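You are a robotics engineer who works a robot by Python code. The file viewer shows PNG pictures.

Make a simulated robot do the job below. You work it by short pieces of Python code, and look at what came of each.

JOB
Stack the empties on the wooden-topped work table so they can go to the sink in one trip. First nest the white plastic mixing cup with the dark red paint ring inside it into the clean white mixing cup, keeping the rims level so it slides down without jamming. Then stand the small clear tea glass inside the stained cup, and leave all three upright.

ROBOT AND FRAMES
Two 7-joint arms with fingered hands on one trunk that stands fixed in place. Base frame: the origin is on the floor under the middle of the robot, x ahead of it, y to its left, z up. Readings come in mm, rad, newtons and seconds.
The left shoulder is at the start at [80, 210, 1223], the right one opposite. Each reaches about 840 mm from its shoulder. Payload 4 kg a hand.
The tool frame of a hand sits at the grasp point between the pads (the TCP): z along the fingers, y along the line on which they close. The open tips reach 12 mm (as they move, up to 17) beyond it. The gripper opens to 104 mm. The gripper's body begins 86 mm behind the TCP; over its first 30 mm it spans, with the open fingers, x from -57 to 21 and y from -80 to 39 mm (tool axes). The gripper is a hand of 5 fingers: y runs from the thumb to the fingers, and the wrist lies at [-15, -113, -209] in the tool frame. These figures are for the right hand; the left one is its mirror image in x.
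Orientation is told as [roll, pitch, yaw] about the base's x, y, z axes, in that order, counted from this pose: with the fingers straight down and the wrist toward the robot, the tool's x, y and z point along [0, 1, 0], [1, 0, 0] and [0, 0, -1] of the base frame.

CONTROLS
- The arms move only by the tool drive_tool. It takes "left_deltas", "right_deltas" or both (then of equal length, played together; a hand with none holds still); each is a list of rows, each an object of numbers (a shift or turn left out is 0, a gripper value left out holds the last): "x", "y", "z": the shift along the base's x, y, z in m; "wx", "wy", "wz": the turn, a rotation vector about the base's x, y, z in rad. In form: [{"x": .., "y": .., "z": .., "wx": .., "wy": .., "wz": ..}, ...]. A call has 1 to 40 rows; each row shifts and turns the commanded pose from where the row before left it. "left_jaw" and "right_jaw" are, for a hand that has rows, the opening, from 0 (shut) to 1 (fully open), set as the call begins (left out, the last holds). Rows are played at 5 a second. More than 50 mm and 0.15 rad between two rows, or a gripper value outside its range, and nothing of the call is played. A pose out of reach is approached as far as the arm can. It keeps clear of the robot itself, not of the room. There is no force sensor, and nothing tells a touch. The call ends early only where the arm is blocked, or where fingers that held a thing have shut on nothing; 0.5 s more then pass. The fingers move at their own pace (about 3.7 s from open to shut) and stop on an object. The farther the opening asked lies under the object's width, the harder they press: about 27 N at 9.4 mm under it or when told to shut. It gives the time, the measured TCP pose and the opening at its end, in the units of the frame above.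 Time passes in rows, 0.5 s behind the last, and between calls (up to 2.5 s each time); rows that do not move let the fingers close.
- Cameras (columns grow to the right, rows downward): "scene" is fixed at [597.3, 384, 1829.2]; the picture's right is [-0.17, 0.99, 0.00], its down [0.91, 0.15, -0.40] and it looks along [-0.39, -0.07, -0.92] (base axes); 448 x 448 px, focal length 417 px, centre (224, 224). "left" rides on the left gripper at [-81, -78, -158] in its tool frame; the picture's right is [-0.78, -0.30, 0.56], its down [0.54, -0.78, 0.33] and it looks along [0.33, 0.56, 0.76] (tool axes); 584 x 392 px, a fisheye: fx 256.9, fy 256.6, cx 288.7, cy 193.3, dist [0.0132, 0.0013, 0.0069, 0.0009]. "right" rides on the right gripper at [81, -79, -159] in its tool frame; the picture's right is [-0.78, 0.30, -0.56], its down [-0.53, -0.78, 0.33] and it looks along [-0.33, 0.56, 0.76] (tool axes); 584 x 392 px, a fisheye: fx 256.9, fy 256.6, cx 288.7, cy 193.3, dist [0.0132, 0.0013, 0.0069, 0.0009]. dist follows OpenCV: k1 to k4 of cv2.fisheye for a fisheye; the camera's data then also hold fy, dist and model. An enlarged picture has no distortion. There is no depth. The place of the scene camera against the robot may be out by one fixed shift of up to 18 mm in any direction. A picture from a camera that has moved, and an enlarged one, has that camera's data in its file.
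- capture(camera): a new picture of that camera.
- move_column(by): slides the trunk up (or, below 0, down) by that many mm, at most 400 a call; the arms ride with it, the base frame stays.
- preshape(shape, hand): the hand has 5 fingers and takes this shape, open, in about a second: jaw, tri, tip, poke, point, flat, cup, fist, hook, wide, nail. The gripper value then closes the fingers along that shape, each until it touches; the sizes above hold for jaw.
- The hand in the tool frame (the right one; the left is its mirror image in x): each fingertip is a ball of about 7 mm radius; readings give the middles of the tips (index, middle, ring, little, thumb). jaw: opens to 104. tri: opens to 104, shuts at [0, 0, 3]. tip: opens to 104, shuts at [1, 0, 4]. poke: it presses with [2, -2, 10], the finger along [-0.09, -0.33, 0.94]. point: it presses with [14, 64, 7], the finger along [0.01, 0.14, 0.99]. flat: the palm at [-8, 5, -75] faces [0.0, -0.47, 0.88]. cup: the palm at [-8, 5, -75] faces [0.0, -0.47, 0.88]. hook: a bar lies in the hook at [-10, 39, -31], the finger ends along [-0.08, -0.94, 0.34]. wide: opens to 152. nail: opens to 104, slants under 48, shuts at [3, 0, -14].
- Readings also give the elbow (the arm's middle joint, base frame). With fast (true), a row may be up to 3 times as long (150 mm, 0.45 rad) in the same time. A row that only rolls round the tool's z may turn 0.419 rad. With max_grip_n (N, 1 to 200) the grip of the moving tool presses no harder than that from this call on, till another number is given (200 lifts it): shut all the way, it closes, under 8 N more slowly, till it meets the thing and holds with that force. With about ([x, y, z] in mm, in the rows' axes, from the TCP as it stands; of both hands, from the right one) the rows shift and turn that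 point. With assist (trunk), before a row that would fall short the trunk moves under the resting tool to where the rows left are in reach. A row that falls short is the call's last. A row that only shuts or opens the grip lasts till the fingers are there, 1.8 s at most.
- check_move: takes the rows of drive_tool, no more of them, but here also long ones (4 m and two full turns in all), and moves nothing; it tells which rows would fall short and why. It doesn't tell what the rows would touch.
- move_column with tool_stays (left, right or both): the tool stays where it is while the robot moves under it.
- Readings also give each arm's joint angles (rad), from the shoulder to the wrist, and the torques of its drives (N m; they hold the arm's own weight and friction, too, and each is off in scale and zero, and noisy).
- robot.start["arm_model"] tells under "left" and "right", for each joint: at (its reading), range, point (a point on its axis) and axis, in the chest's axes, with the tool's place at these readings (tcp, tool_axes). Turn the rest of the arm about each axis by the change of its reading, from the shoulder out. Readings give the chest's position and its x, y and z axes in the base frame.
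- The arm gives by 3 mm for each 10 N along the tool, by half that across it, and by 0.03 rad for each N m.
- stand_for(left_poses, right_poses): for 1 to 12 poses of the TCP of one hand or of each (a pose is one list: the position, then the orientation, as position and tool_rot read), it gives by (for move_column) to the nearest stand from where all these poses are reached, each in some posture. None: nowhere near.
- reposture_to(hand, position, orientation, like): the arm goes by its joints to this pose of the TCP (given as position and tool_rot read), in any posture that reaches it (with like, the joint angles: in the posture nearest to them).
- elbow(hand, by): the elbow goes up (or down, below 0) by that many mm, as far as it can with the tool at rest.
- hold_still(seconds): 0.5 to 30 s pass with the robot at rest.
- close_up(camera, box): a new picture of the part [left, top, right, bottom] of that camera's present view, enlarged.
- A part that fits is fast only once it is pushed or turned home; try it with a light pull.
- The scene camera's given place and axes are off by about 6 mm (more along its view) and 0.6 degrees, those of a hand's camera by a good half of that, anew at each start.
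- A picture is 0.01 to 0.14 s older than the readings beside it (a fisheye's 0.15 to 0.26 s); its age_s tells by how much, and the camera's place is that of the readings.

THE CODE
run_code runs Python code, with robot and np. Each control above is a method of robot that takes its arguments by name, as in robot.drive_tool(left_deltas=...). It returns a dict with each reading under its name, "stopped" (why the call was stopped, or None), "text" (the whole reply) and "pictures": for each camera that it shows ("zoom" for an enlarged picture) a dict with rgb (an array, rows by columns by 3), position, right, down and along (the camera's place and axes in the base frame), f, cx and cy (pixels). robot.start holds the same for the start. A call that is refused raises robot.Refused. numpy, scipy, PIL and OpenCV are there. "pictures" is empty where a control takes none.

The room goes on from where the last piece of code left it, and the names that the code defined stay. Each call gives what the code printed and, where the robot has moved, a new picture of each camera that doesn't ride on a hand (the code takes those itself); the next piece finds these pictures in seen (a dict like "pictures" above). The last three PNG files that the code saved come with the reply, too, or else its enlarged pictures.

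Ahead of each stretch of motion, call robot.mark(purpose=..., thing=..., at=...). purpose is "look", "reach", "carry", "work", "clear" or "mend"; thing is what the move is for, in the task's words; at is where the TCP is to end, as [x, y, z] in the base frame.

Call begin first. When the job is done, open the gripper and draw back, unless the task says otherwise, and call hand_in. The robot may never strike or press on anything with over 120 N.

Request:
begin()

```text
The code runs in /workdir/runs/start0.
t: 0.0
left_position: [231.1, 662.2, 1122.0]
left_tool_rot: [-0.002, 0.003, 0.0]
left_gripper_width: 103.5
left_shape: jaw
left_fingertips: [[-5.9, 58.0, 3.6], [11.1, 59.1, 4.7], [28.2, 59.9, 0.1], [43.4, 56.9, -19.5], [-0.8, -58.9, 2.0]]
left_joint angles: [1.747, 1.276, -0.461, 1.164, 1.246, -1.937, -0.817]
left_joint torques: [1.16, 14.1, 1.63, 3.97, 0.52, 0.35, 0.04]
left_elbow: [20.6, 487.4, 1117.1]
right_position: [497.7, 74.0, 1170.2]
right_tool_rot: [-0.002, 0.003, 0.0]
right_gripper_width: 103.6
right_shape: jaw
right_fingertips: [[5.4, 59.0, 2.9], [-11.2, 59.2, 3.6], [-27.9, 59.2, -0.2], [-43.7, 56.6, -18.2], [0.3, -59.1, 1.3]]
right_joint angles: [-0.916, 1.264, 0.281, 1.403, -0.764, -1.969, 0.204]
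right_joint torques: [0.35, 15.11, -1.53, 3.04, -0.25, 0.85, 0.03]
right_elbow: [244.4, 16.1, 1114.0]
trunk travel left (down, up): [-598.0, 242.0]
chest position: [2.2, 2.7, 1223.4]
chest axes: [[1.0, 0.0, -0.0016], [0.0, 1.0, -0.0025], [0.0016, 0.0025, 1.0]]
at 0 s; pictures: scene
```

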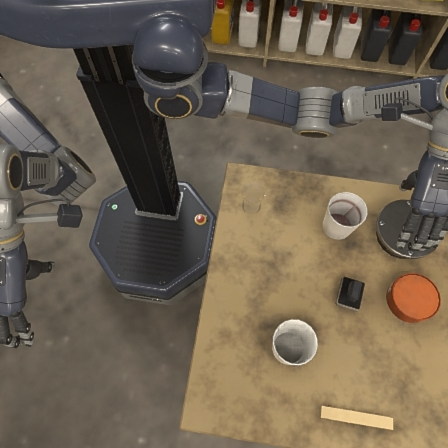

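```python
from PIL import Image
import json
print({k:v for k,v in robot.start.items() if k not in('pictures','text')})
sc=robot.start['pictures']['scene']
print({k:v for k,v in sc.items() if k!='rgb'})
def save(p,n,s=1):
    im=Image.fromarray(p['rgb'].astype(np.uint8))
    if s!=1: im=im.resize((int(im.width*s),int(im.height*s)),Image.LANCZOS)
    im.save(n)
save(sc,'s.png',2)
L0=robot.capture(camera='left')['pictures']['left'];save(L0,'l.png',2)
R0=robot.capture(camera='right')['pictures']['right'];save(R0,'r.png',2)
print({k:v for k,v in L0.items() if k!='rgb'})
```

```text
{'stopped': None, 't': 0.0, 'left_position': [231.1, 662.2, 1122.0], 'left_tool_rot': [-0.002, 0.003, 0.0], 'left_gripper_width': 103.5, 'left_shape': 'jaw', 'left_fingertips': [[-5.9, 58.0, 3.6], [11.1, 59.1, 4.7], [28.2, 59.9, 0.1], [43.4, 56.9, -19.5], [-0.8, -58.9, 2.0]], 'left_joint angles': [1.747, 1.276, -0.461, 1.164, 1.246, -1.937, -0.817], 'left_joint torques': [1.16, 14.1, 1.63, 3.97, 0.52, 0.35, 0.04], 'left_elbow': [20.6, 487.4, 1117.1], 'right_position': [497.7, 74.0, 1170.2], 'right_tool_rot': [-0.002, 0.003, 0.0], 'right_gripper_width': 103.6, 'right_shape': 'jaw', 'right_fingertips': [[5.4, 59.0, 2.9], [-11.2, 59.2, 3.6], [-27.9, 59.2, -0.2], [-43.7, 56.6, -18.2], [0.3, -59.1, 1.3]], 'right_joint angles': [-0.916, 1.264, 0.281, 1.403, -0.764, -1.969, 0.204], 'right_joint torques': [0.35, 15.11, -1.53, 3.04, -0.25, 0.85, 0.03], 'right_elbow': [244.4, 16.1, 1114.0], 'trunk travel left (down, up)': [-598.0, 242.0], 'chest position': [2.2, 2.7, 1223.4], 'chest axes': [[1.0, 0.0, -0.0016], [0.0, 1.0, -0.0025], [0.0016, 0.0025, 1.0]], 'arm_model': {'left': {'at': [1.74777, 1.27531, -0.46077, 1.16483, 1.24564, -1.93801, -0.81716], 'range': [[-1.8675, 1.8675], [-1.15192, 2.16421], [-2.56563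, 2.56563], [0.03491, 2.56563], [-2.86234, 2.86234], [-2.00713, 2.00713], [-3.00197, 3.00197]], 'point': [[77.9, 206.8, 70.7], [78.0, 207.0, 0.7], [62.9, 291.8, -25.3], [19.8, 483.0, -103.2], [54.1, 533.4, -26.3], [113.8, 671.7, 111.2], [156.0, 672.0, 55.4]], 'axis': [[-0.0016, -0.0025, 1.0], [0.9844, 0.176, 0.002], [0.1679, -0.9424, 0.2892], [0.9052, 0.0312, -0.4239], [-0.2925, -0.678, -0.6744], [0.5815, -0.686, 0.4375], [-0.6036, -0.0031, 0.7973]], 'slides': [False, False, False, False, False, False, False], 'tcp': [227.7, 657.6, -97.8], 'tool_axes': [[0.0, 1.0, 0.0039], [1.0, 0.0, 0.0022], [0.0022, 0.0039, -1.0]]}, 'right': {'at': [-0.91543, 1.26414, 0.28047, 1.40359, -0.76498, -1.96838, 0.20438], 'range': [[-1.8675, 1.8675], [-1.15192, 2.16421], [-2.56563, 2.56563], [0.03491, 2.56563], [-2.86234, 2.86234], [-2.00713, 2.00713], [-3.00197, 3.00197]], 'point': [[77.9, -213.2, 69.7], [78.0, -213.0, -0.3], [130.4, -144.9, -27.2], [244.6, 12.8, -108.3], [281.1, 15.7, -17.4], [380.2, 53.3, 156.9], [422.5, 53.5, 101.1]], 'axis': [[0.0016, 0.0025, -1.0], [0.7928, -0.6094, -0.0002], [0.5815, 0.7566, -0.299], [0.7114, -0.6512, -0.2644], [0.486, 0.1841, 0.8543], [0.1616, -0.9796, 0.1192], [0.6036, 0.0026, -0.7972]], 'slides': [False, False, False, False, False, False, False], 'tcp': [494.2, 69.0, -52.0], 'tool_axes': [[0.0002, 1.0, 0.0035], [1.0, -0.0002, 0.0023], [0.0023, 0.0035, -1.0]]}}}
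{'position': array([ 597.3,  384. , 1829.2]), 'right': array([-0.165 ,  0.9863,  0.    ]), 'down': array([ 0.9055,  0.1515, -0.3963]), 'along': array([-0.3909, -0.0654, -0.9181]), 'f': 417.0, 'cx': 224.0, 'cy': 224.0, 'age_s': 0.076}
{'position': array([ 152.7,  581. , 1279.9]), 'right': array([-0.2976, -0.7762, -0.5558]), 'down': array([-0.7769,  0.5353, -0.3316]), 'along': array([ 0.5549,  0.333 , -0.7624]), 'f': 256.9, 'cx': 288.7, 'cy': 193.3, 'fy': 256.6, 'dist': array([0.0132, 0.0013, 0.0069, 0.0009]), 'model': 'fisheye', 'age_s': 0.178}
at 0 s; pictures: s.png, l.png, r.png
```

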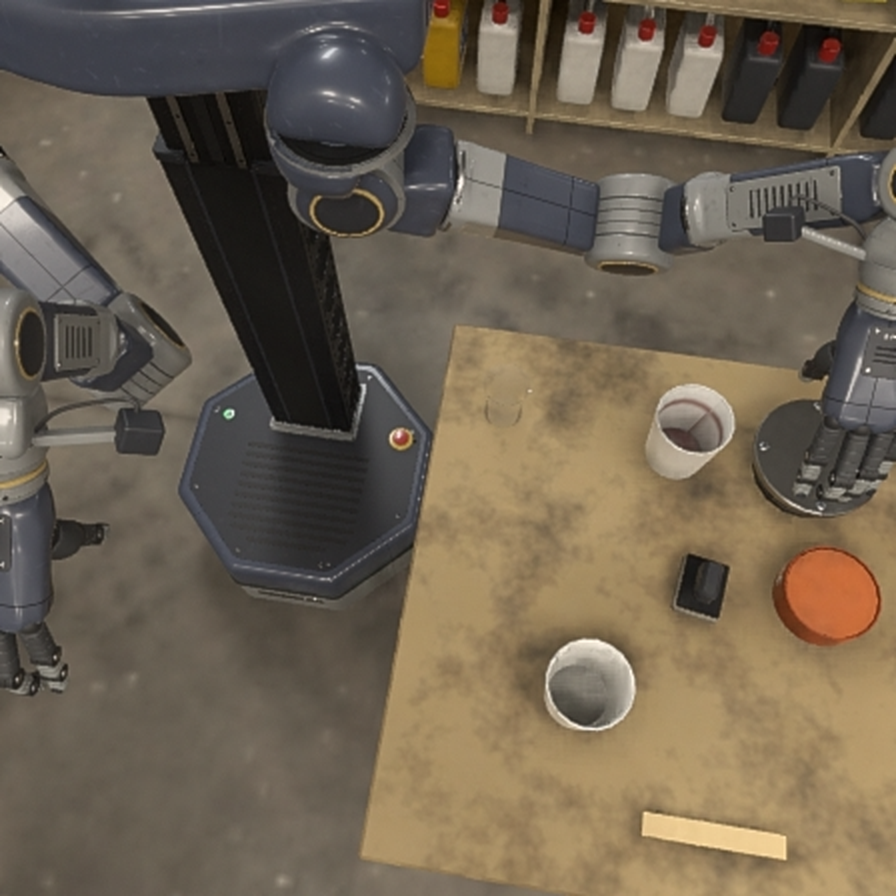

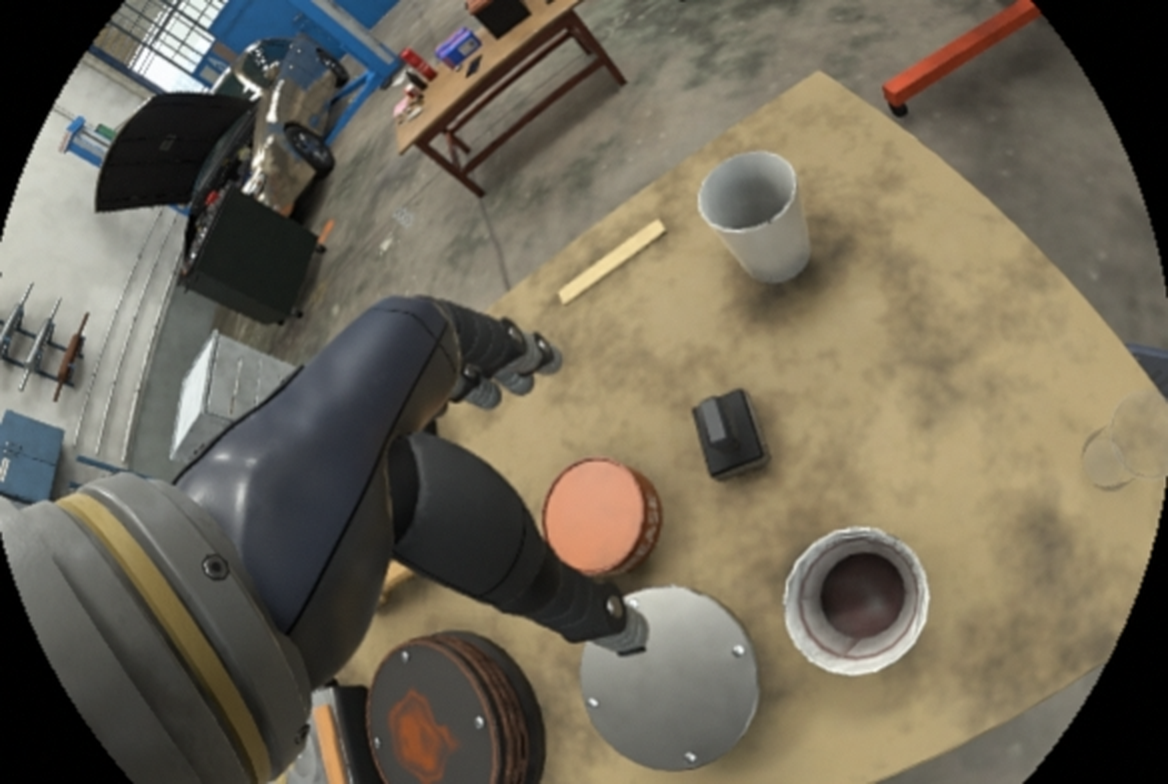

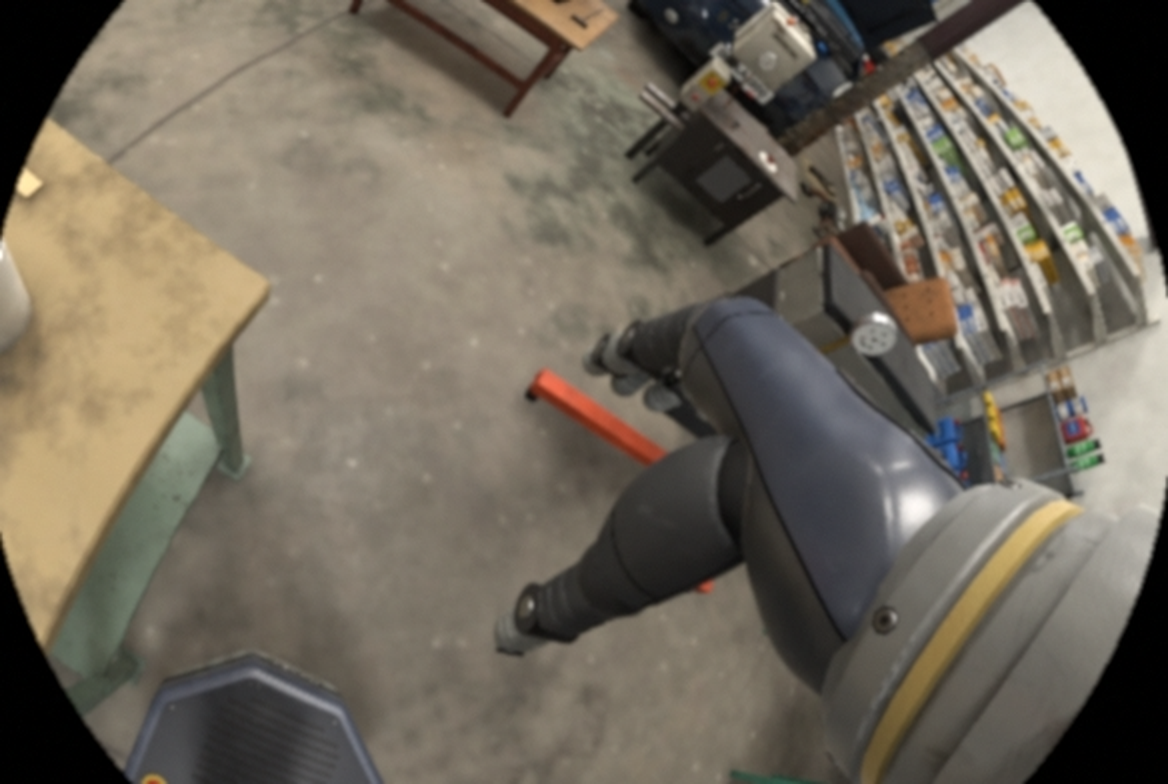

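```python
def zoom(cam,box,name=None,s=1):
    p=robot.close_up(camera=cam,box=box)['pictures']['zoom']
    if name: save(p,name,s)
    return p
zS_st=zoom('scene',[305,175,385,255],'a.png',2)
zS_cl=zoom('scene',[255,302,335,382],'b.png',2)
zS_gl=zoom('scene',[215,160,290,235],'c.png',2)
print({k:(v if k!='rgb' else v.shape) for k,v in zS_st.items()})
```

```text
{'position': array([ 597.3,  384. , 1829.2]), 'right': array([-0.165 ,  0.9863,  0.    ]), 'down': array([ 0.9055,  0.1515, -0.3963]), 'along': array([-0.3909, -0.0654, -0.9181]), 'f': 2335.0, 'cx': -453.6, 'cy': 274.4, 'age_s': 0.076, 'rgb': (448, 448, 3)}
at 0 s; pictures: a.png, b.png, c.png
```

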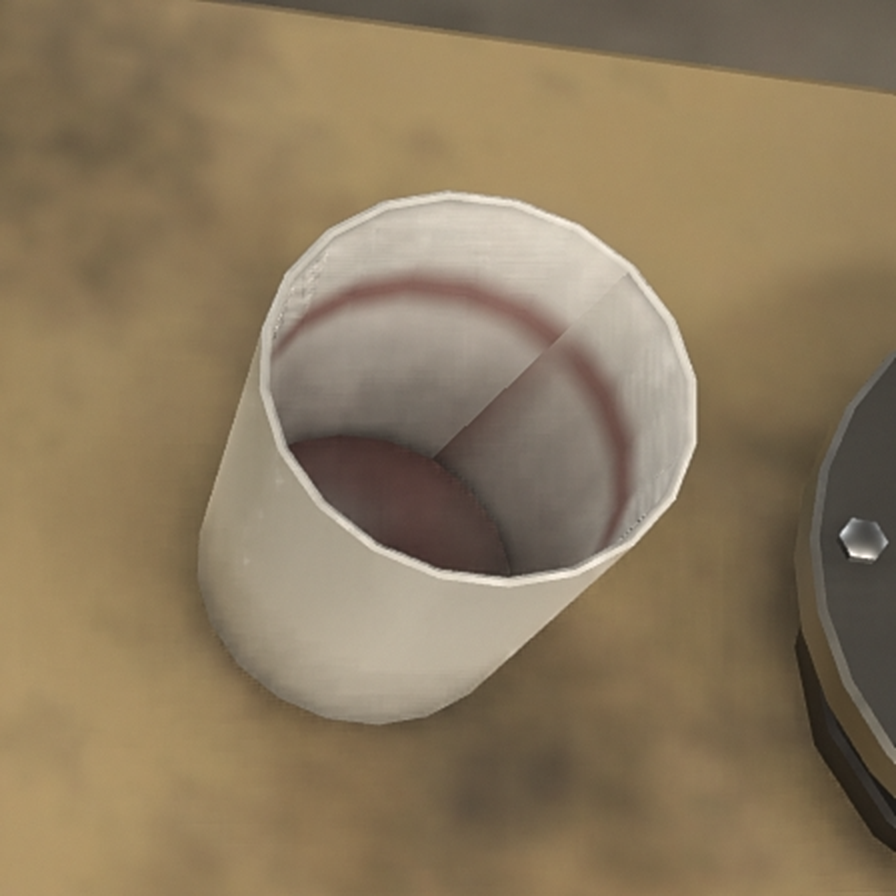

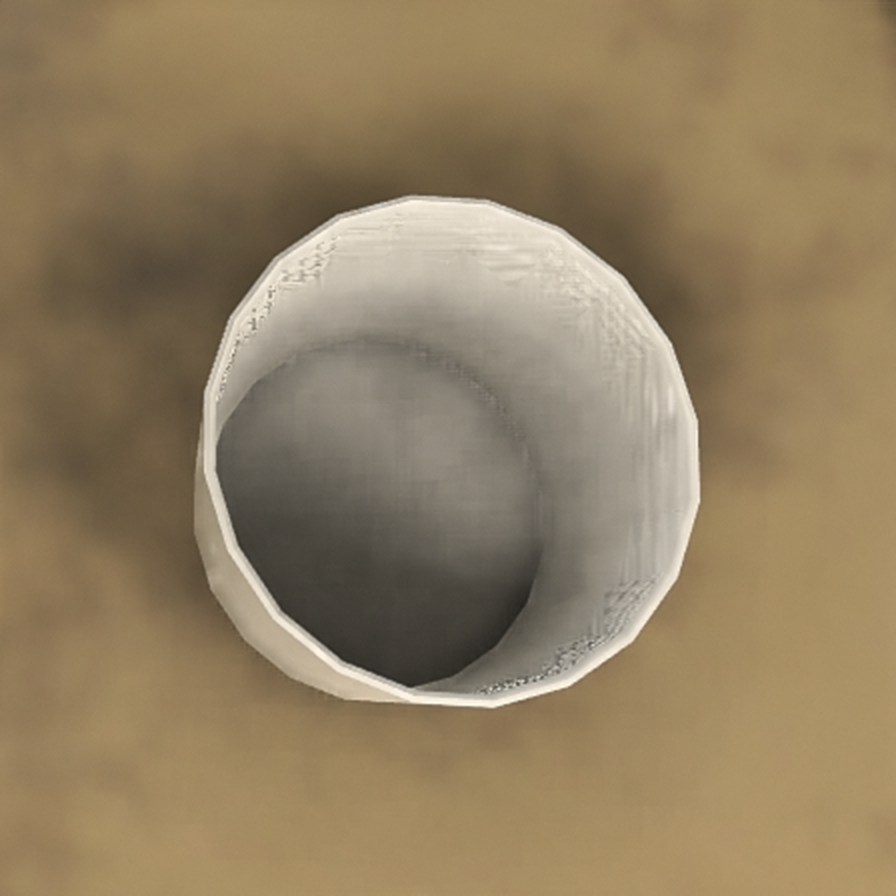

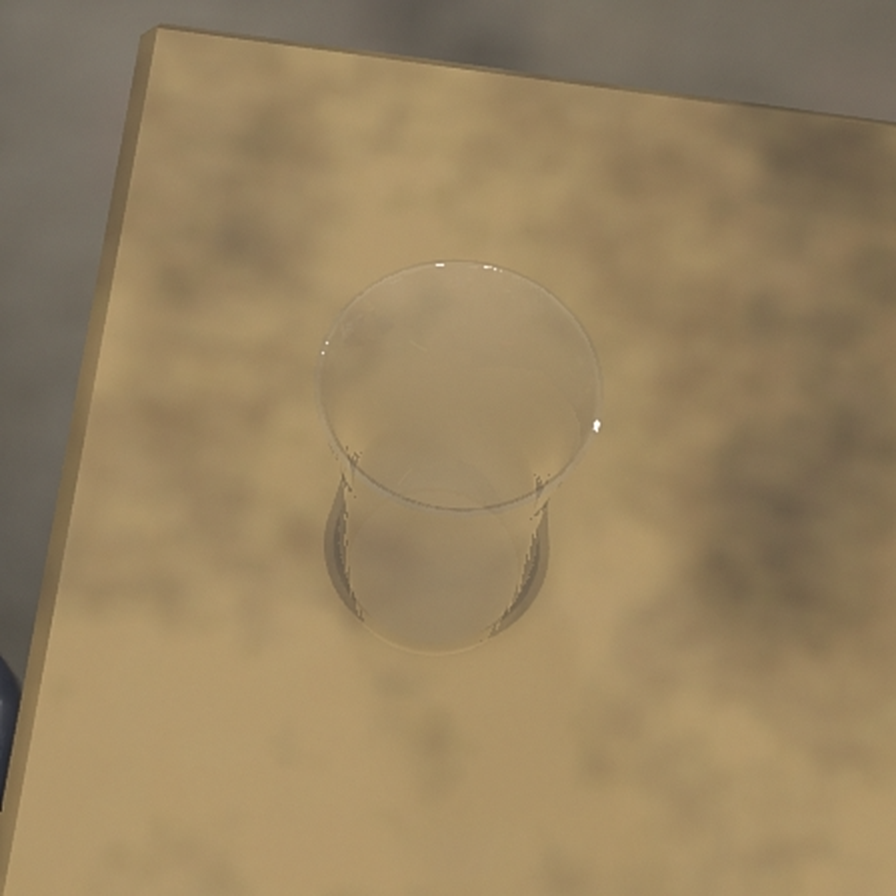

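```python
zL_st=zoom('left',[378,250,478,350],'a.png',2)
zL_cl=zoom('left',[332,62,422,152],'b.png',2)
zL_gl=zoom('left',[504,180,584,260],'c.png',2)
print({k:(v if k!='rgb' else v.shape) for k,v in zL_st.items()})
```

```text
{'position': array([ 152.7,  581. , 1279.9]), 'right': array([-0.2976, -0.7762, -0.5558]), 'down': array([-0.7769,  0.5353, -0.3316]), 'along': array([ 0.5549,  0.333 , -0.7624]), 'f': 850.6, 'cx': -313.1, 'cy': -179.2, 'age_s': 0.178, 'rgb': (584, 584, 3)}
at 0 s; pictures: a.png, b.png, c.png
```

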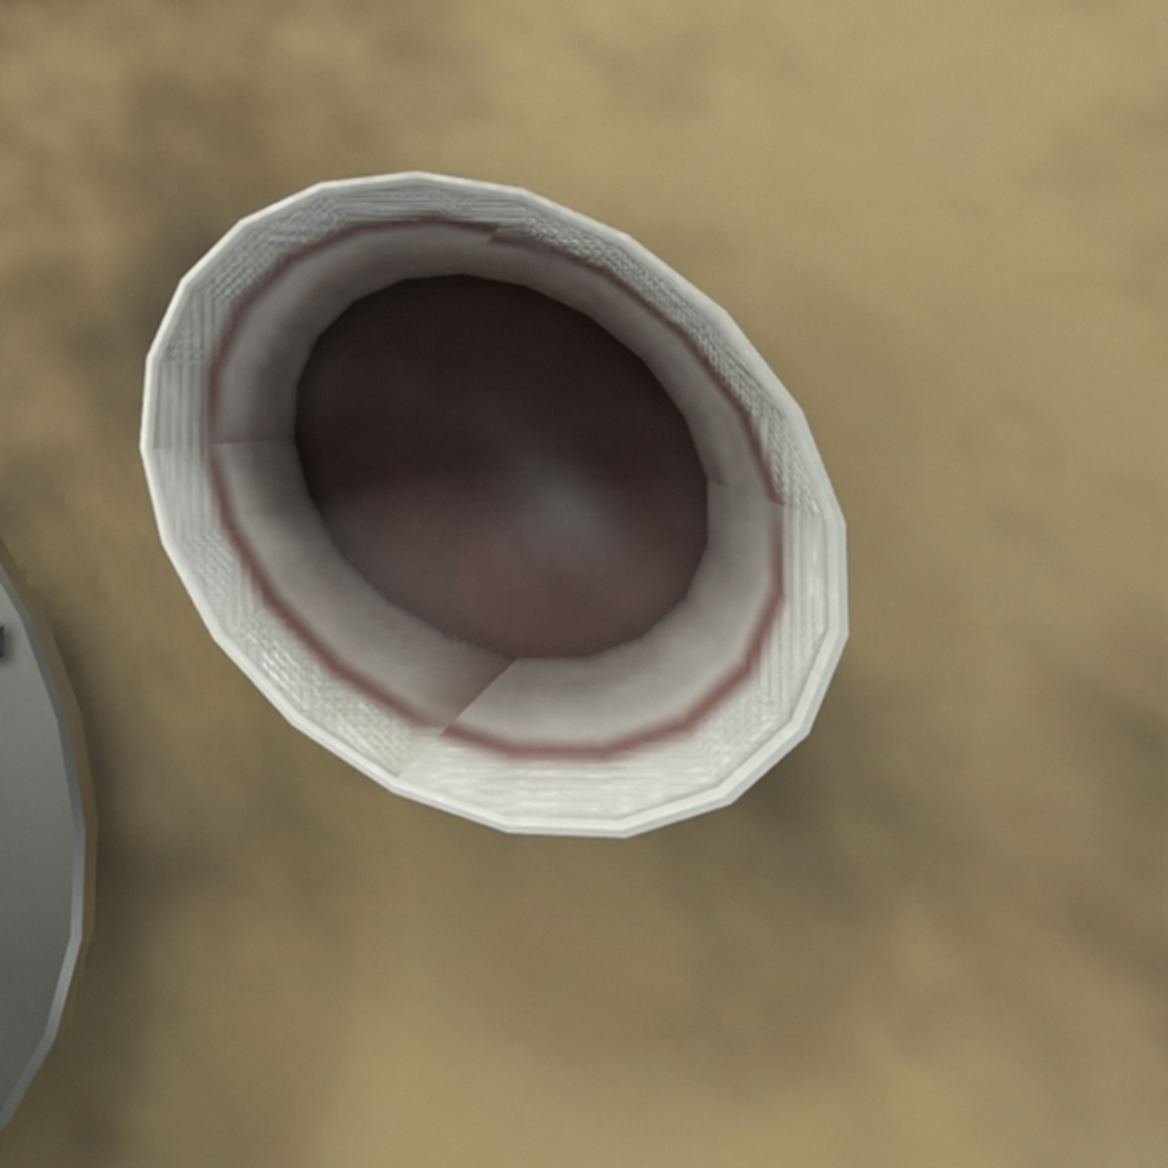

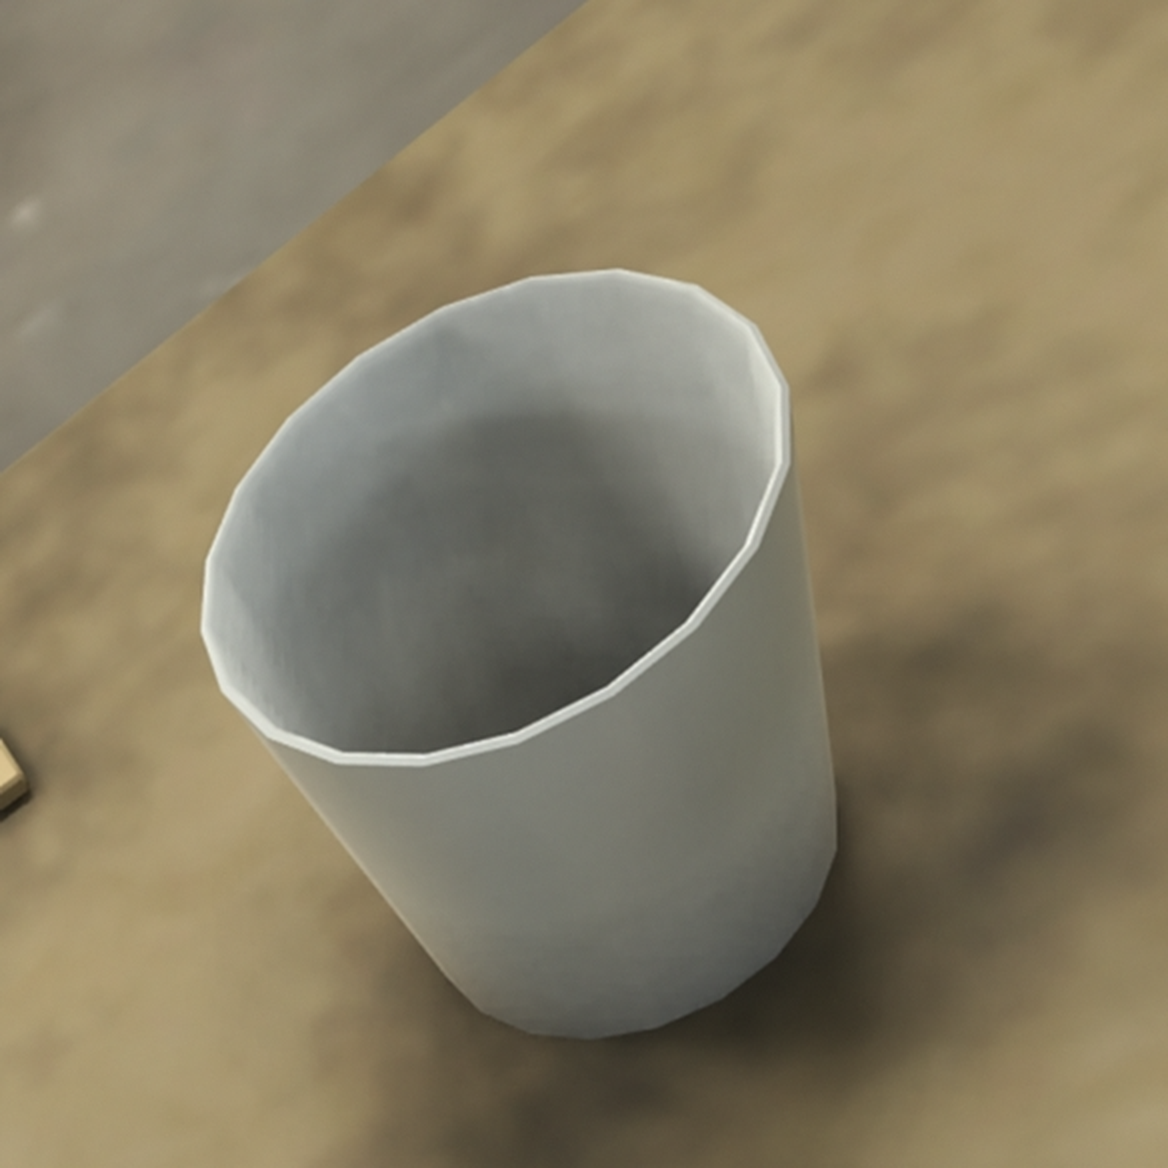

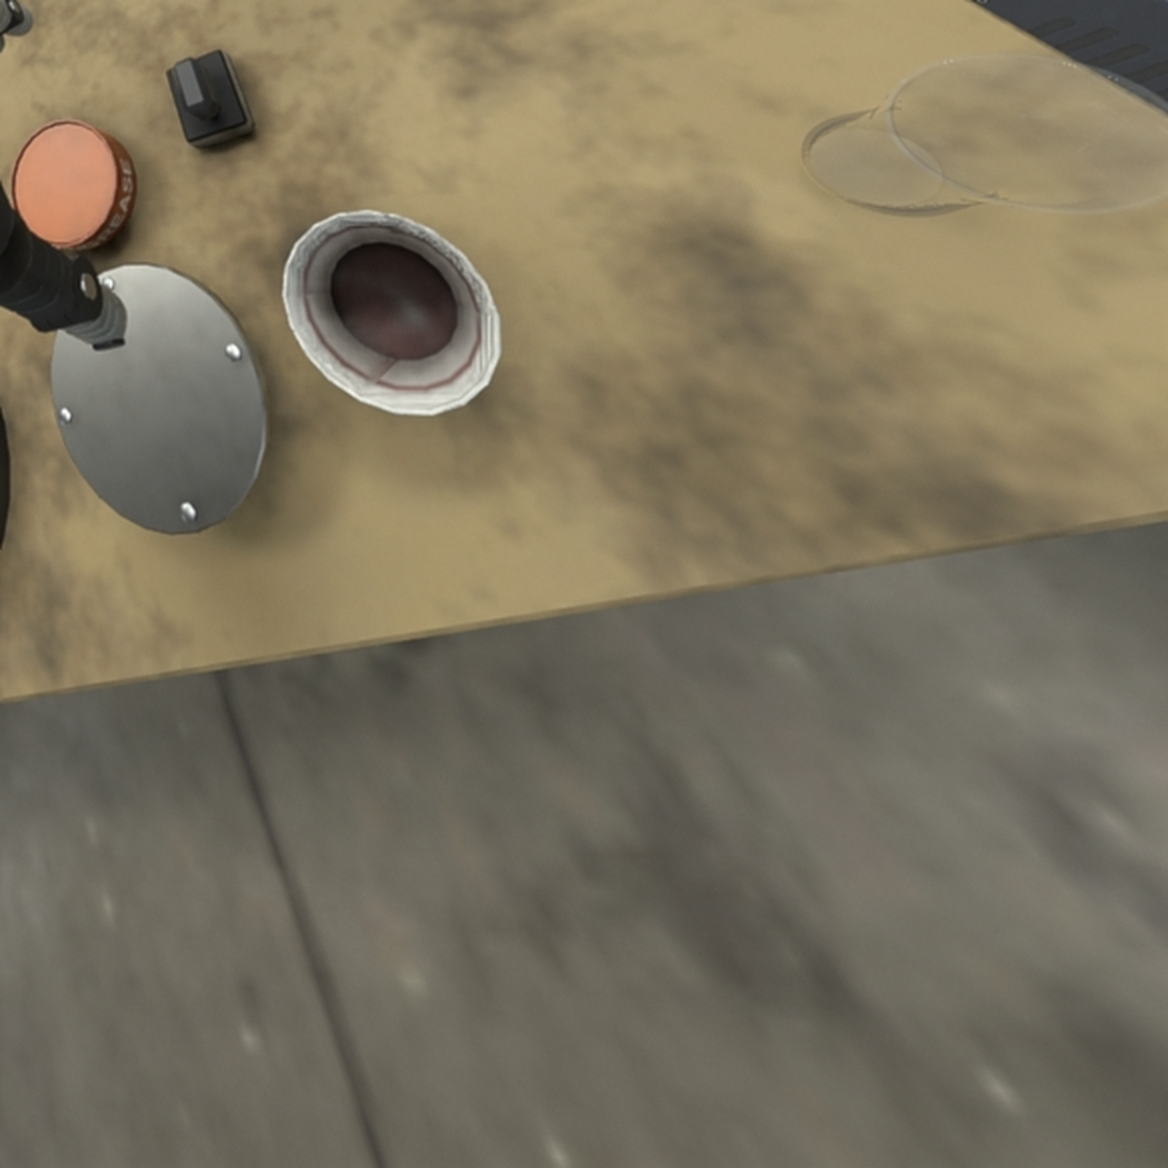

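```python
import cv2
from scipy.optimize import least_squares
from scipy.spatial.transform import Rotation as Rot
def ray(p,uv):
    uv=np.atleast_2d(np.array(uv,float))
    if p.get('model')=='fisheye':
        K=np.array([[p['f'],0,p['cx']],[0,p['fy'],p['cy']],[0,0,1]])
        xd=(uv[:,0]-p['cx'])/p['f'];yd=(uv[:,1]-p['cy'])/p['fy']
        td=np.hypot(xd,yd);t=td.copy();k=p['dist']
        for i in range(20): t=td/(1+k[0]*t**2+k[1]*t**4+k[2]*t**6+k[3]*t**8)
        d=np.c_[np.sin(t)*xd/td,np.sin(t)*yd/td,np.cos(t)]
    else:
        d=np.c_[(uv[:,0]-p['cx'])/p['f'],(uv[:,1]-p['cy'])/p['f'],np.ones(len(uv))]
    M=np.array([p['right'],p['down'],p['along']])
    d=d@M
    return d/np.linalg.norm(d,axis=1)[:,None]
def proj(p,X):
    X=np.atleast_2d(np.array(X,float))
    M=np.array([p['right'],p['down'],p['along']])
    c=(X-p['position'])@np.linalg.inv(M)
    if p.get('model')=='fisheye':
        r=np.hypot(c[:,0],c[:,1]);t=np.arctan2(r,c[:,2]);k=p['dist']
        td=t*(1+k[0]*t**2+k[1]*t**4+k[2]*t**6+k[3]*t**8)
        return np.c_[p['cx']+p['f']*td*c[:,0]/r,p['cy']+p['fy']*td*c[:,1]/r]
    return np.c_[p['cx']+p['f']*c[:,0]/c[:,2],p['cy']+p['f']*c[:,1]/c[:,2]]
def onz(p,uv,z):
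    d=ray(p,uv);t=(z-p['position'][2])/d[:,2]
    return p['position']+d*t[:,None]
def tri(obs):
    A=np.zeros((3,3));b=np.zeros(3)
    for p,uv in obs:
        d=ray(p,uv)[0];P=np.eye(3)-np.outer(d,d);A+=P;b+=P@p['position']
    X=np.linalg.solve(A,b)
    return X,[float(np.linalg.norm(np.cross(X-p['position'],ray(p,uv)[0]))) for p,uv in obs]
def circ(obs,x0):
    def f(x):
        return np.concatenate([np.linalg.norm(onz(p,uv,x[2])[:,:2]-x[:2],axis=1)-x[3] for p,uv in obs])
    s=least_squares(f,x0);return s.x.round(1),np.std(s.fun).round(2)
def circz(p,uv,z):
    P=onz(p,uv,z)[:,:2]
    s=least_squares(lambda x:np.linalg.norm(P-x[:2],axis=1)-x[2],[*P.mean(0),30]);return s.x.round(1),np.std(s.fun).round(2)
A=lambda l:np.array(l,float)/2
S_st=A([(447,191),(517,199),(580,225),(635,265),(676,320),(696,380),(696,440),(678,497),(635,544),(577,575),(510,586),(440,576),(373,549),(320,507),(281,453),(261,392),(263,331),(285,274),(327,230),(383,201)])
L_st=A([(416,171),(524,188),(630,235),(727,314),(803,411),(845,522),(848,637),(810,735),(733,804),(627,837),(505,833),(391,792),(292,725),(215,641),(162,546),(140,446),(146,356),(181,279),(240,219),(320,183)])
S_cl=A([(412,195),(490,200),(563,228),(626,276),(673,342),(697,418),(700,499),(678,577),(634,642),(570,687),(495,708),(412,702),(335,671),(268,621),(224,549),(203,471),(204,392),(229,319),(273,259),(337,215)])
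L_cl=A([(618,268),(698,286),(755,324),(788,385),(790,463),(759,546),(698,628),(614,695),(521,743),(426,766),(338,764),(268,737),(222,692),(201,630),(206,561),(236,489),(288,419),(357,357),(441,308),(531,277)])
print('st',circ([(zS_st,S_st),(zL_st,L_st)],[200,550,950,45]))
print('cl',circ([(zS_cl,S_cl),(zL_cl,L_cl)],[450,500,950,45]))
S_gl=A([(455,260),(520,274),(575,318),(601,385),(580,460),(530,499),(465,513),(400,500),(345,456),(319,385),(333,328),(385,278)])
L_gl=A([(888,115),(905,80),(950,60),(1010,54),(1075,65),(1140,92),(1150,203),(1080,212),(1000,201),(940,177),(903,148)])
print('gl',circ([(zS_gl,S_gl),(zL_gl,L_gl)],[150,380,900,25]))
S_stb=A([(199,575),(209,620),(237,665),(277,697),(325,718),(378,724),(428,715),(472,692)])
L_clb=A([(480,1010),(530,1033),(590,1039),(657,1027),(722,998),(777,957),(818,905),(837,850)])
S_clb=A([(194,525),(210,587),(243,640),(290,678),(348,700)])
print('clb',circ([(zS_cl,S_clb),(zL_cl,L_clb)],[450,500,850,35]))
for z in range(800,1000,20):
    print(z,circz(zS_st,S_st,z),circz(zL_st,L_st,z),circz(zS_cl,S_cl,z),circz(zL_cl,L_cl,z))
print(tri([(sc,(181,429)),(L0,(410,35.5)),(R0,(134,141))]))
```

```text
st (array([146.3, 601.7, 961.4,  44.4]), np.float64(3.59))
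cl (array([459.3, 511. , 952.4,  45.3]), np.float64(2.08))
gl (array([123.4, 380.3, 929.9,  29.7]), np.float64(4.11))
clb (array([459.9, 512.7, 858.8,  38.7]), np.float64(1.46))
800 (array([ 60.4, 636.7,  53.3]), np.float64(0.17)) (array([145.8, 619.3,  65.6]), np.float64(0.13)) (array([434.3, 529.9,  53.6]), np.float64(0.27)) (array([603.4, 482.4,  65.7]), np.float64(0.2))
820 (array([ 70.8, 631.8,  52.3]), np.float64(0.16)) (array([146.1, 617.7,  62.9]), np.float64(0.13)) (array([437.4, 527. ,  52.6]), np.float64(0.26)) (array([584.6, 486.5,  62.9]), np.float64(0.19))
840 (array([ 81.2, 626.9,  51.2]), np.float64(0.16)) (array([146.4, 616.1,  60.2]), np.float64(0.12)) (array([440.6, 524.2,  51.5]), np.float64(0.26)) (array([565.8, 490.6,  60.2]), np.float64(0.18))
860 (array([ 91.7, 622. ,  50.2]), np.float64(0.16)) (array([146.7, 614.5,  57.4]), np.float64(0.12)) (array([443.8, 521.4,  50.5]), np.float64(0.25)) (array([547. , 494.7,  57.5]), np.float64(0.17))
880 (array([102.1, 617.1,  49.1]), np.float64(0.15)) (array([146.9, 612.9,  54.7]), np.float64(0.11)) (array([446.9, 518.5,  49.5]), np.float64(0.25)) (array([528.2, 498.8,  54.7]), np.float64(0.17))
900 (array([112.5, 612.1,  48.1]), np.float64(0.15)) (array([147.2, 611.3,  52. ]), np.float64(0.1)) (array([450.1, 515.7,  48.4]), np.float64(0.24)) (array([509.4, 502.9,  52. ]), np.float64(0.16))
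920 (array([123. , 607.2,  47.1]), np.float64(0.15)) (array([147.5, 609.7,  49.2]), np.float64(0.1)) (array([453.3, 512.9,  47.4]), np.float64(0.24)) (array([490.7, 507.1,  49.3]), np.float64(0.15))
940 (array([133.4, 602.3,  46. ]), np.float64(0.14)) (array([147.8, 608.1,  46.5]), np.float64(0.09)) (array([456.4, 510. ,  46.3]), np.float64(0.23)) (array([471.9, 511.2,  46.5]), np.float64(0.14))
960 (array([143.8, 597.4,  45. ]), np.float64(0.14)) (array([148.1, 606.5,  43.8]), np.float64(0.09)) (array([459.6, 507.2,  45.3]), np.float64(0.23)) (array([453.1, 515.3,  43.8]), np.float64(0.13))
980 (array([154.3, 592.5,  44. ]), np.float64(0.14)) (array([148.4, 604.9,  41. ]), np.float64(0.08)) (array([462.8, 504.4,  44.2]), np.float64(0.22)) (array([434.3, 519.4,  41. ]), np.float64(0.12))
(array([659.73973675, 303.48725123, 845.87922222]), [1.420128788783934, 0.3845351353981423, 1.1799407060581069])
at 0 s; pictures: none, as the robot has not moved
```

```python
zS_c=zoom('scene',[160,373,235,448],'a.png',2)
zL_c=zoom('left',[380,10,440,70],'b.png',1)
zR_c=zoom('right',[104,110,164,170],'c.png',1)
```

```text
at 0 s; pictures: a.png, b.png, c.png
```

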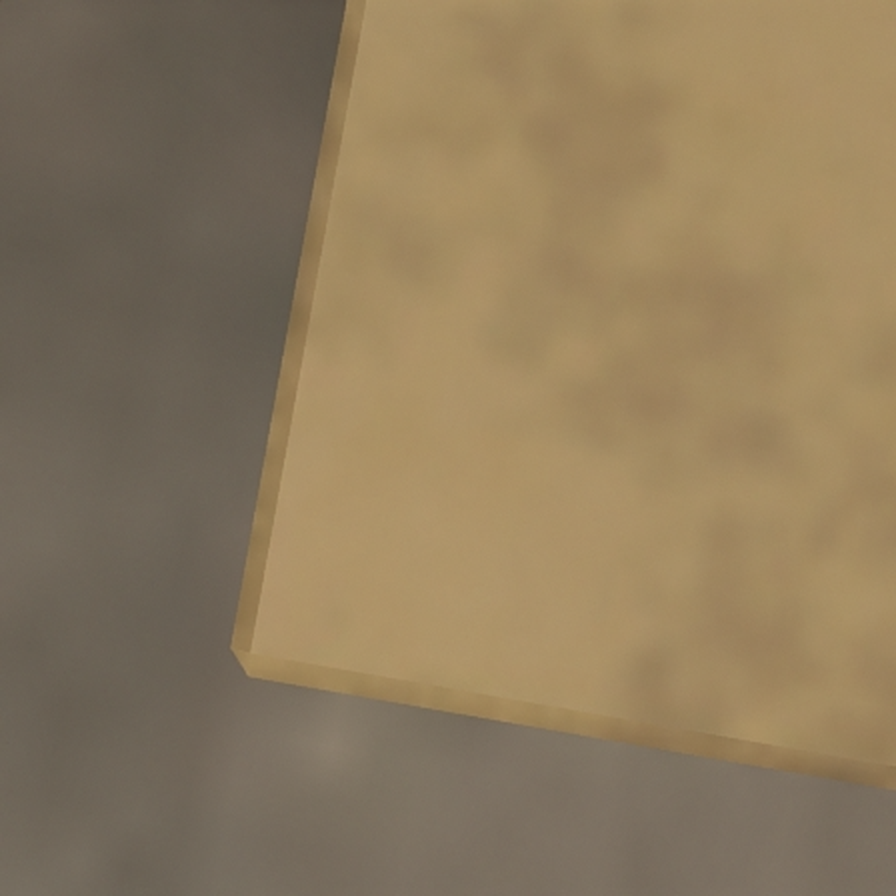

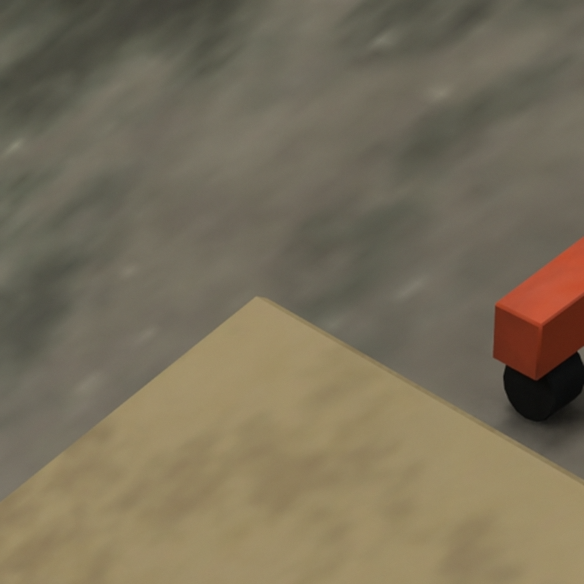

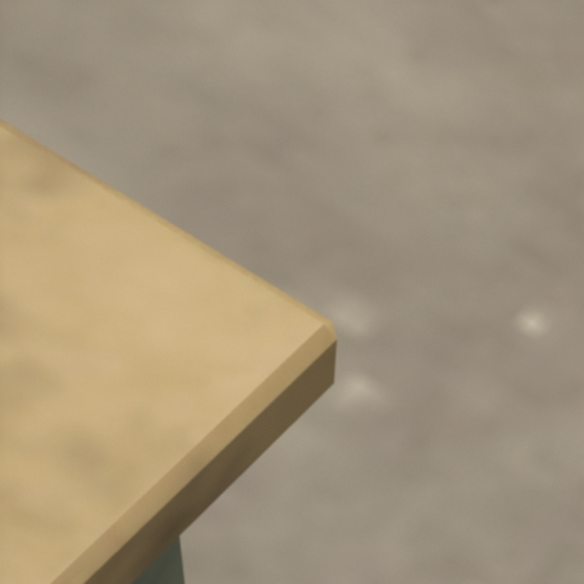

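```python
zS_k=zoom('scene',[315,363,400,448],'a.png',2)
zL_k=zoom('left',[271,95,341,165],'b.png',2)
zR_k=zoom('right',[0,60,70,190],'c.png',2)
```

```text
at 0 s; pictures: a.png, b.png, c.png
```

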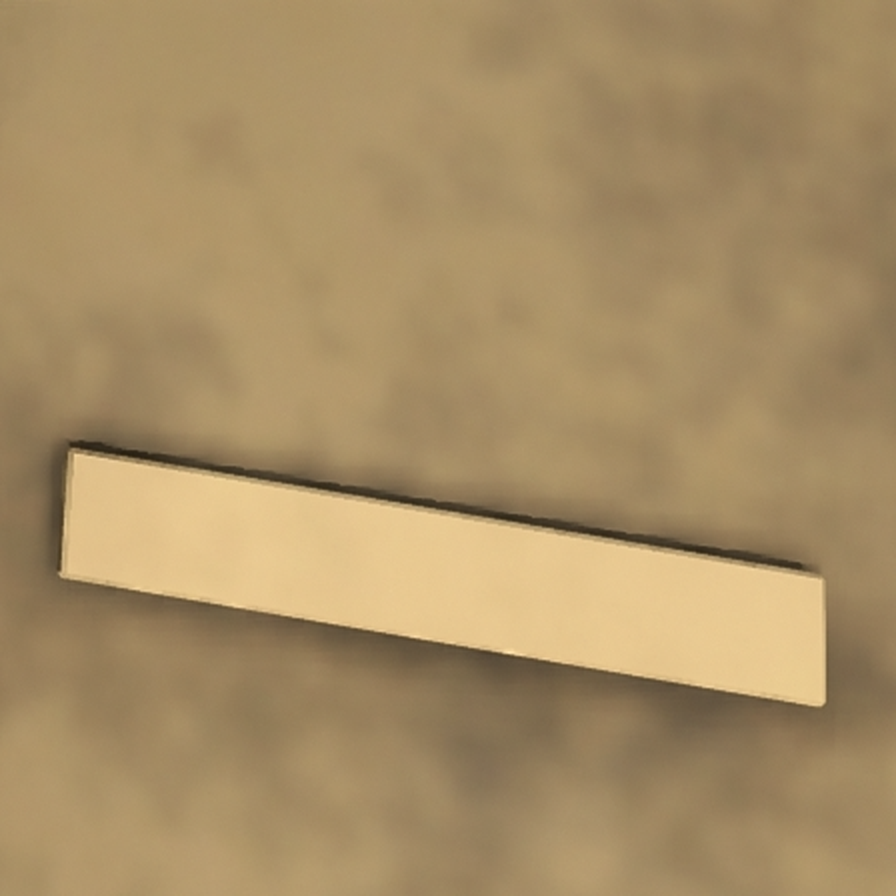

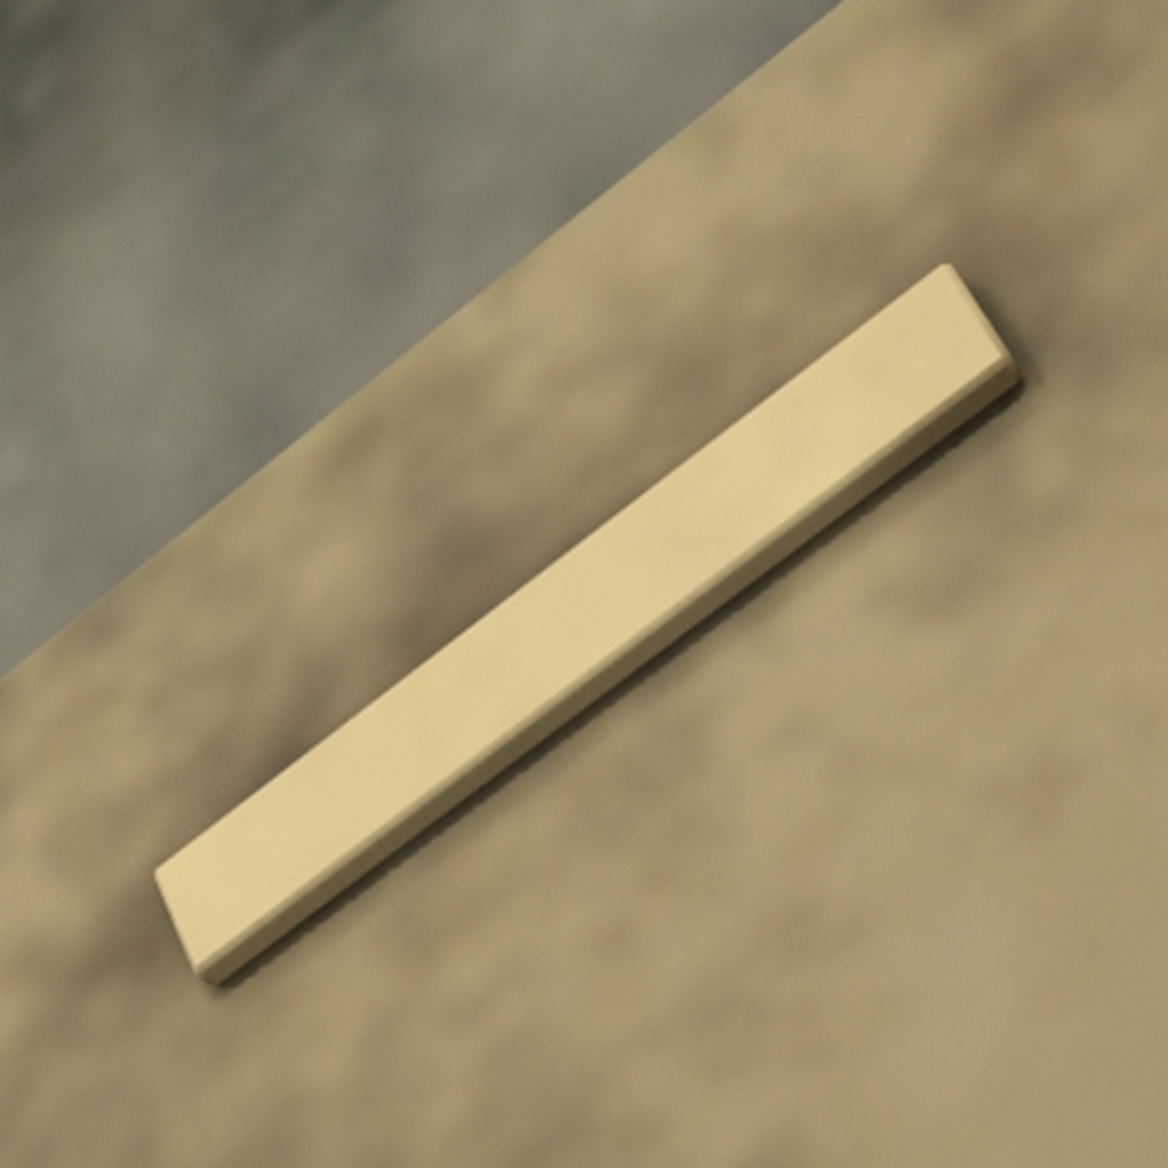

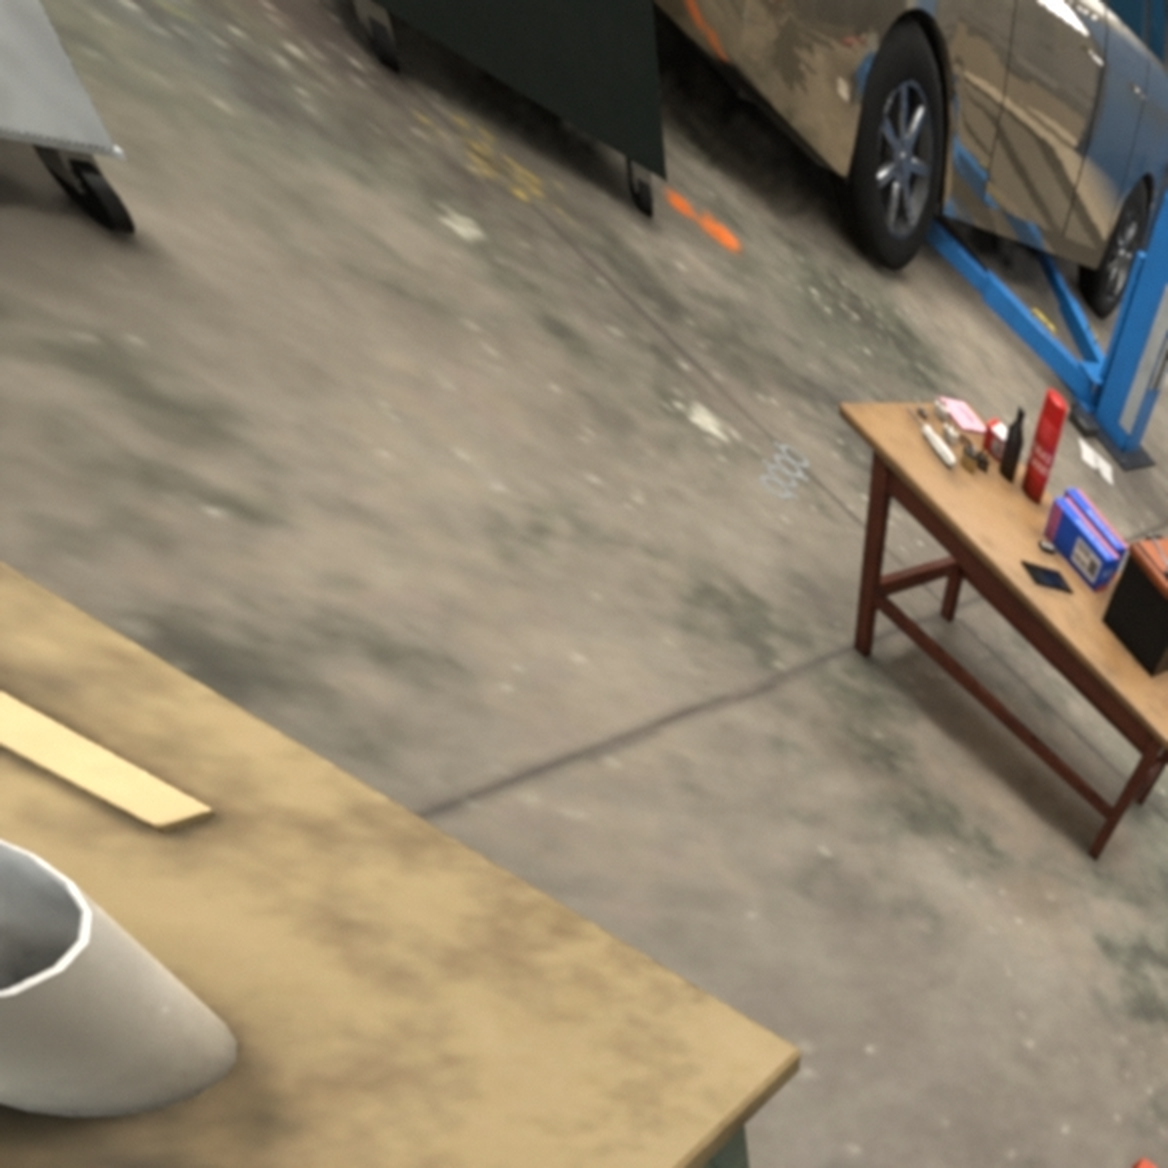

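```python
def corr(p,c):
    q=dict(p);M=np.array([p['right'],p['down'],p['along']]).T
    M2=M@Rot.from_rotvec(c[3:]).as_matrix()
    q['right'],q['down'],q['along']=M2.T
    q['position']=p['position']+M@c[:3]
    return q
pts={'corner':[('S',zS_c,(251/2,652/2)),('L',zL_c,(257,297)),('R',zR_c,(322,322))],
 'k1':[('S',zS_k,(74/2,453/2)),('L',zL_k,(1002/2,356/2)),('R',zR_k,(160/2,826/2))],
 'k2':[('S',zS_k,(66/2,572/2)),('L',zL_k,(943/2,265/2)),('R',zR_k,(211/2,810/2))],
 'k3':[('S',zS_k,(821/2,580/2)),('L',zL_k,(197/2,965/2))],
 'k4':[('S',zS_k,(821/2,701/2)),('L',zL_k,(157/2,873/2))]}
R_cl=A([(0,840),(32,853),(72,881),(92,912),(90,946),(60,977),(15,995)])
R_clb=A([(236,1045),(235,1065),(210,1087),(165,1107),(110,1116)])
circs={'st':([('S',zS_st,S_st),('L',zL_st,L_st)],[146,605,950,46]),
 'cl':([('S',zS_cl,S_cl),('L',zL_cl,L_cl),('R',zR_k,R_cl)],[460,511,950,46]),
 'gl':([('S',zS_gl,S_gl),('L',zL_gl,L_gl)],[123,380,930,29]),
 'clb':([('S',zS_cl,S_clb),('L',zL_cl,L_clb),('R',zR_k,R_clb)],[460,511,845,38])}
def bundle(pts,circs,verbose=True):
    pn=list(pts);cn=list(circs)
    x0=np.concatenate([np.zeros(18)]+[tri([(p,uv) for _,p,uv in pts[n]])[0] for n in pn]+[np.array(circs[n][1],float) for n in cn])
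    sig=np.r_[[9,9,12],[.008]*3,[2.5]*3,[.005]*3,[2.5]*3,[.005]*3]
    def f(x):
        C={'S':x[:6],'L':x[6:12],'R':x[12:18]};r=[x[:18]/sig];i=18
        for n in pn:
            X=x[i:i+3];i+=3
            for c,p,uv in pts[n]:
                q=corr(p,C[c]);r.append(np.cross(X-q['position'],ray(q,uv)[0])/0.6)
        for n in cn:
            X=x[i:i+4];i+=4
            for c,p,uv in circs[n][0]:
                q=corr(p,C[c]);r.append((np.linalg.norm(onz(q,uv,X[2])[:,:2]-X[:2],axis=1)-X[3])/1.0)
        return np.concatenate(r)
    s=least_squares(f,x0,x_scale='jac');x=s.x
    sd=np.sqrt(np.diag(np.linalg.inv(s.jac.T@s.jac)))
    out={'S':x[:6],'L':x[6:12],'R':x[12:18]};i=18
    for k in 'SLR': print(k,out[k].round(4))
    for n in pn: out[n]=x[i:i+3];print(n,x[i:i+3].round(1),sd[i:i+3].round(1));i+=3
    for n in cn: out[n]=x[i:i+4];print(n,x[i:i+4].round(1),sd[i:i+4].round(1));i+=4
    print('rms',np.sqrt(np.mean(s.fun**2)))
    return out
B=bundle(pts,circs)
for z in (835,840,845,850): print(z,circz(corr(zS_st,B['S']),S_stb,z))
```

```text
S [ 1.53640e+00  2.32540e+00  1.08537e+01 -4.30000e-03  6.40000e-03
  8.10000e-03]
L [ 8.610e-01  7.481e-01  8.085e-01 -7.000e-04  3.000e-03 -4.500e-03]
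R [ 1.2462 -0.8867 -1.1261 -0.     -0.0052  0.0019]
corner [657.2 306.7 848.8] [4.  2.6 5.2]
k1 [570.5 593.9 854.8] [3.4 3.1 4.7]
k2 [592.4 593.8 854.8] [3.5 3.2 4.8]
k3 [570.3 742.3 855.5] [3.4 4.  4.7]
k4 [592.2 742.6 855. ] [3.6 4.  4.7]
st [147.3 605.7 948.9  45. ] [2.4 2.8 3.8 0.4]
cl [461.7 512.6 949.1  45.2] [2.6 2.5 3.7 0.4]
gl [129.2 385.7 933.   28.2] [2.4 2.3 3.9 0.3]
clb [461.6 512.9 850.7  36.6] [2.8 2.7 4.8 0.8]
rms 0.28574169039567393
835 (array([141.9, 608.9,  36.2]), np.float64(0.2))
840 (array([144.2, 607.8,  36. ]), np.float64(0.2))
845 (array([146.5, 606.7,  35.8]), np.float64(0.2))
850 (array([148.8, 605.5,  35.7]), np.float64(0.2))
at 0 s; pictures: none, as the robot has not moved
```

```python
zS_rh=zoom('scene',[0,240,110,360],'a.png',2)
zS_lh=zoom('scene',[358,160,448,260],'b.png',2)
zL_h=zoom('left',[170,135,370,335],'c.png',2)
```

```text
at 0 s; pictures: a.png, b.png, c.png
```

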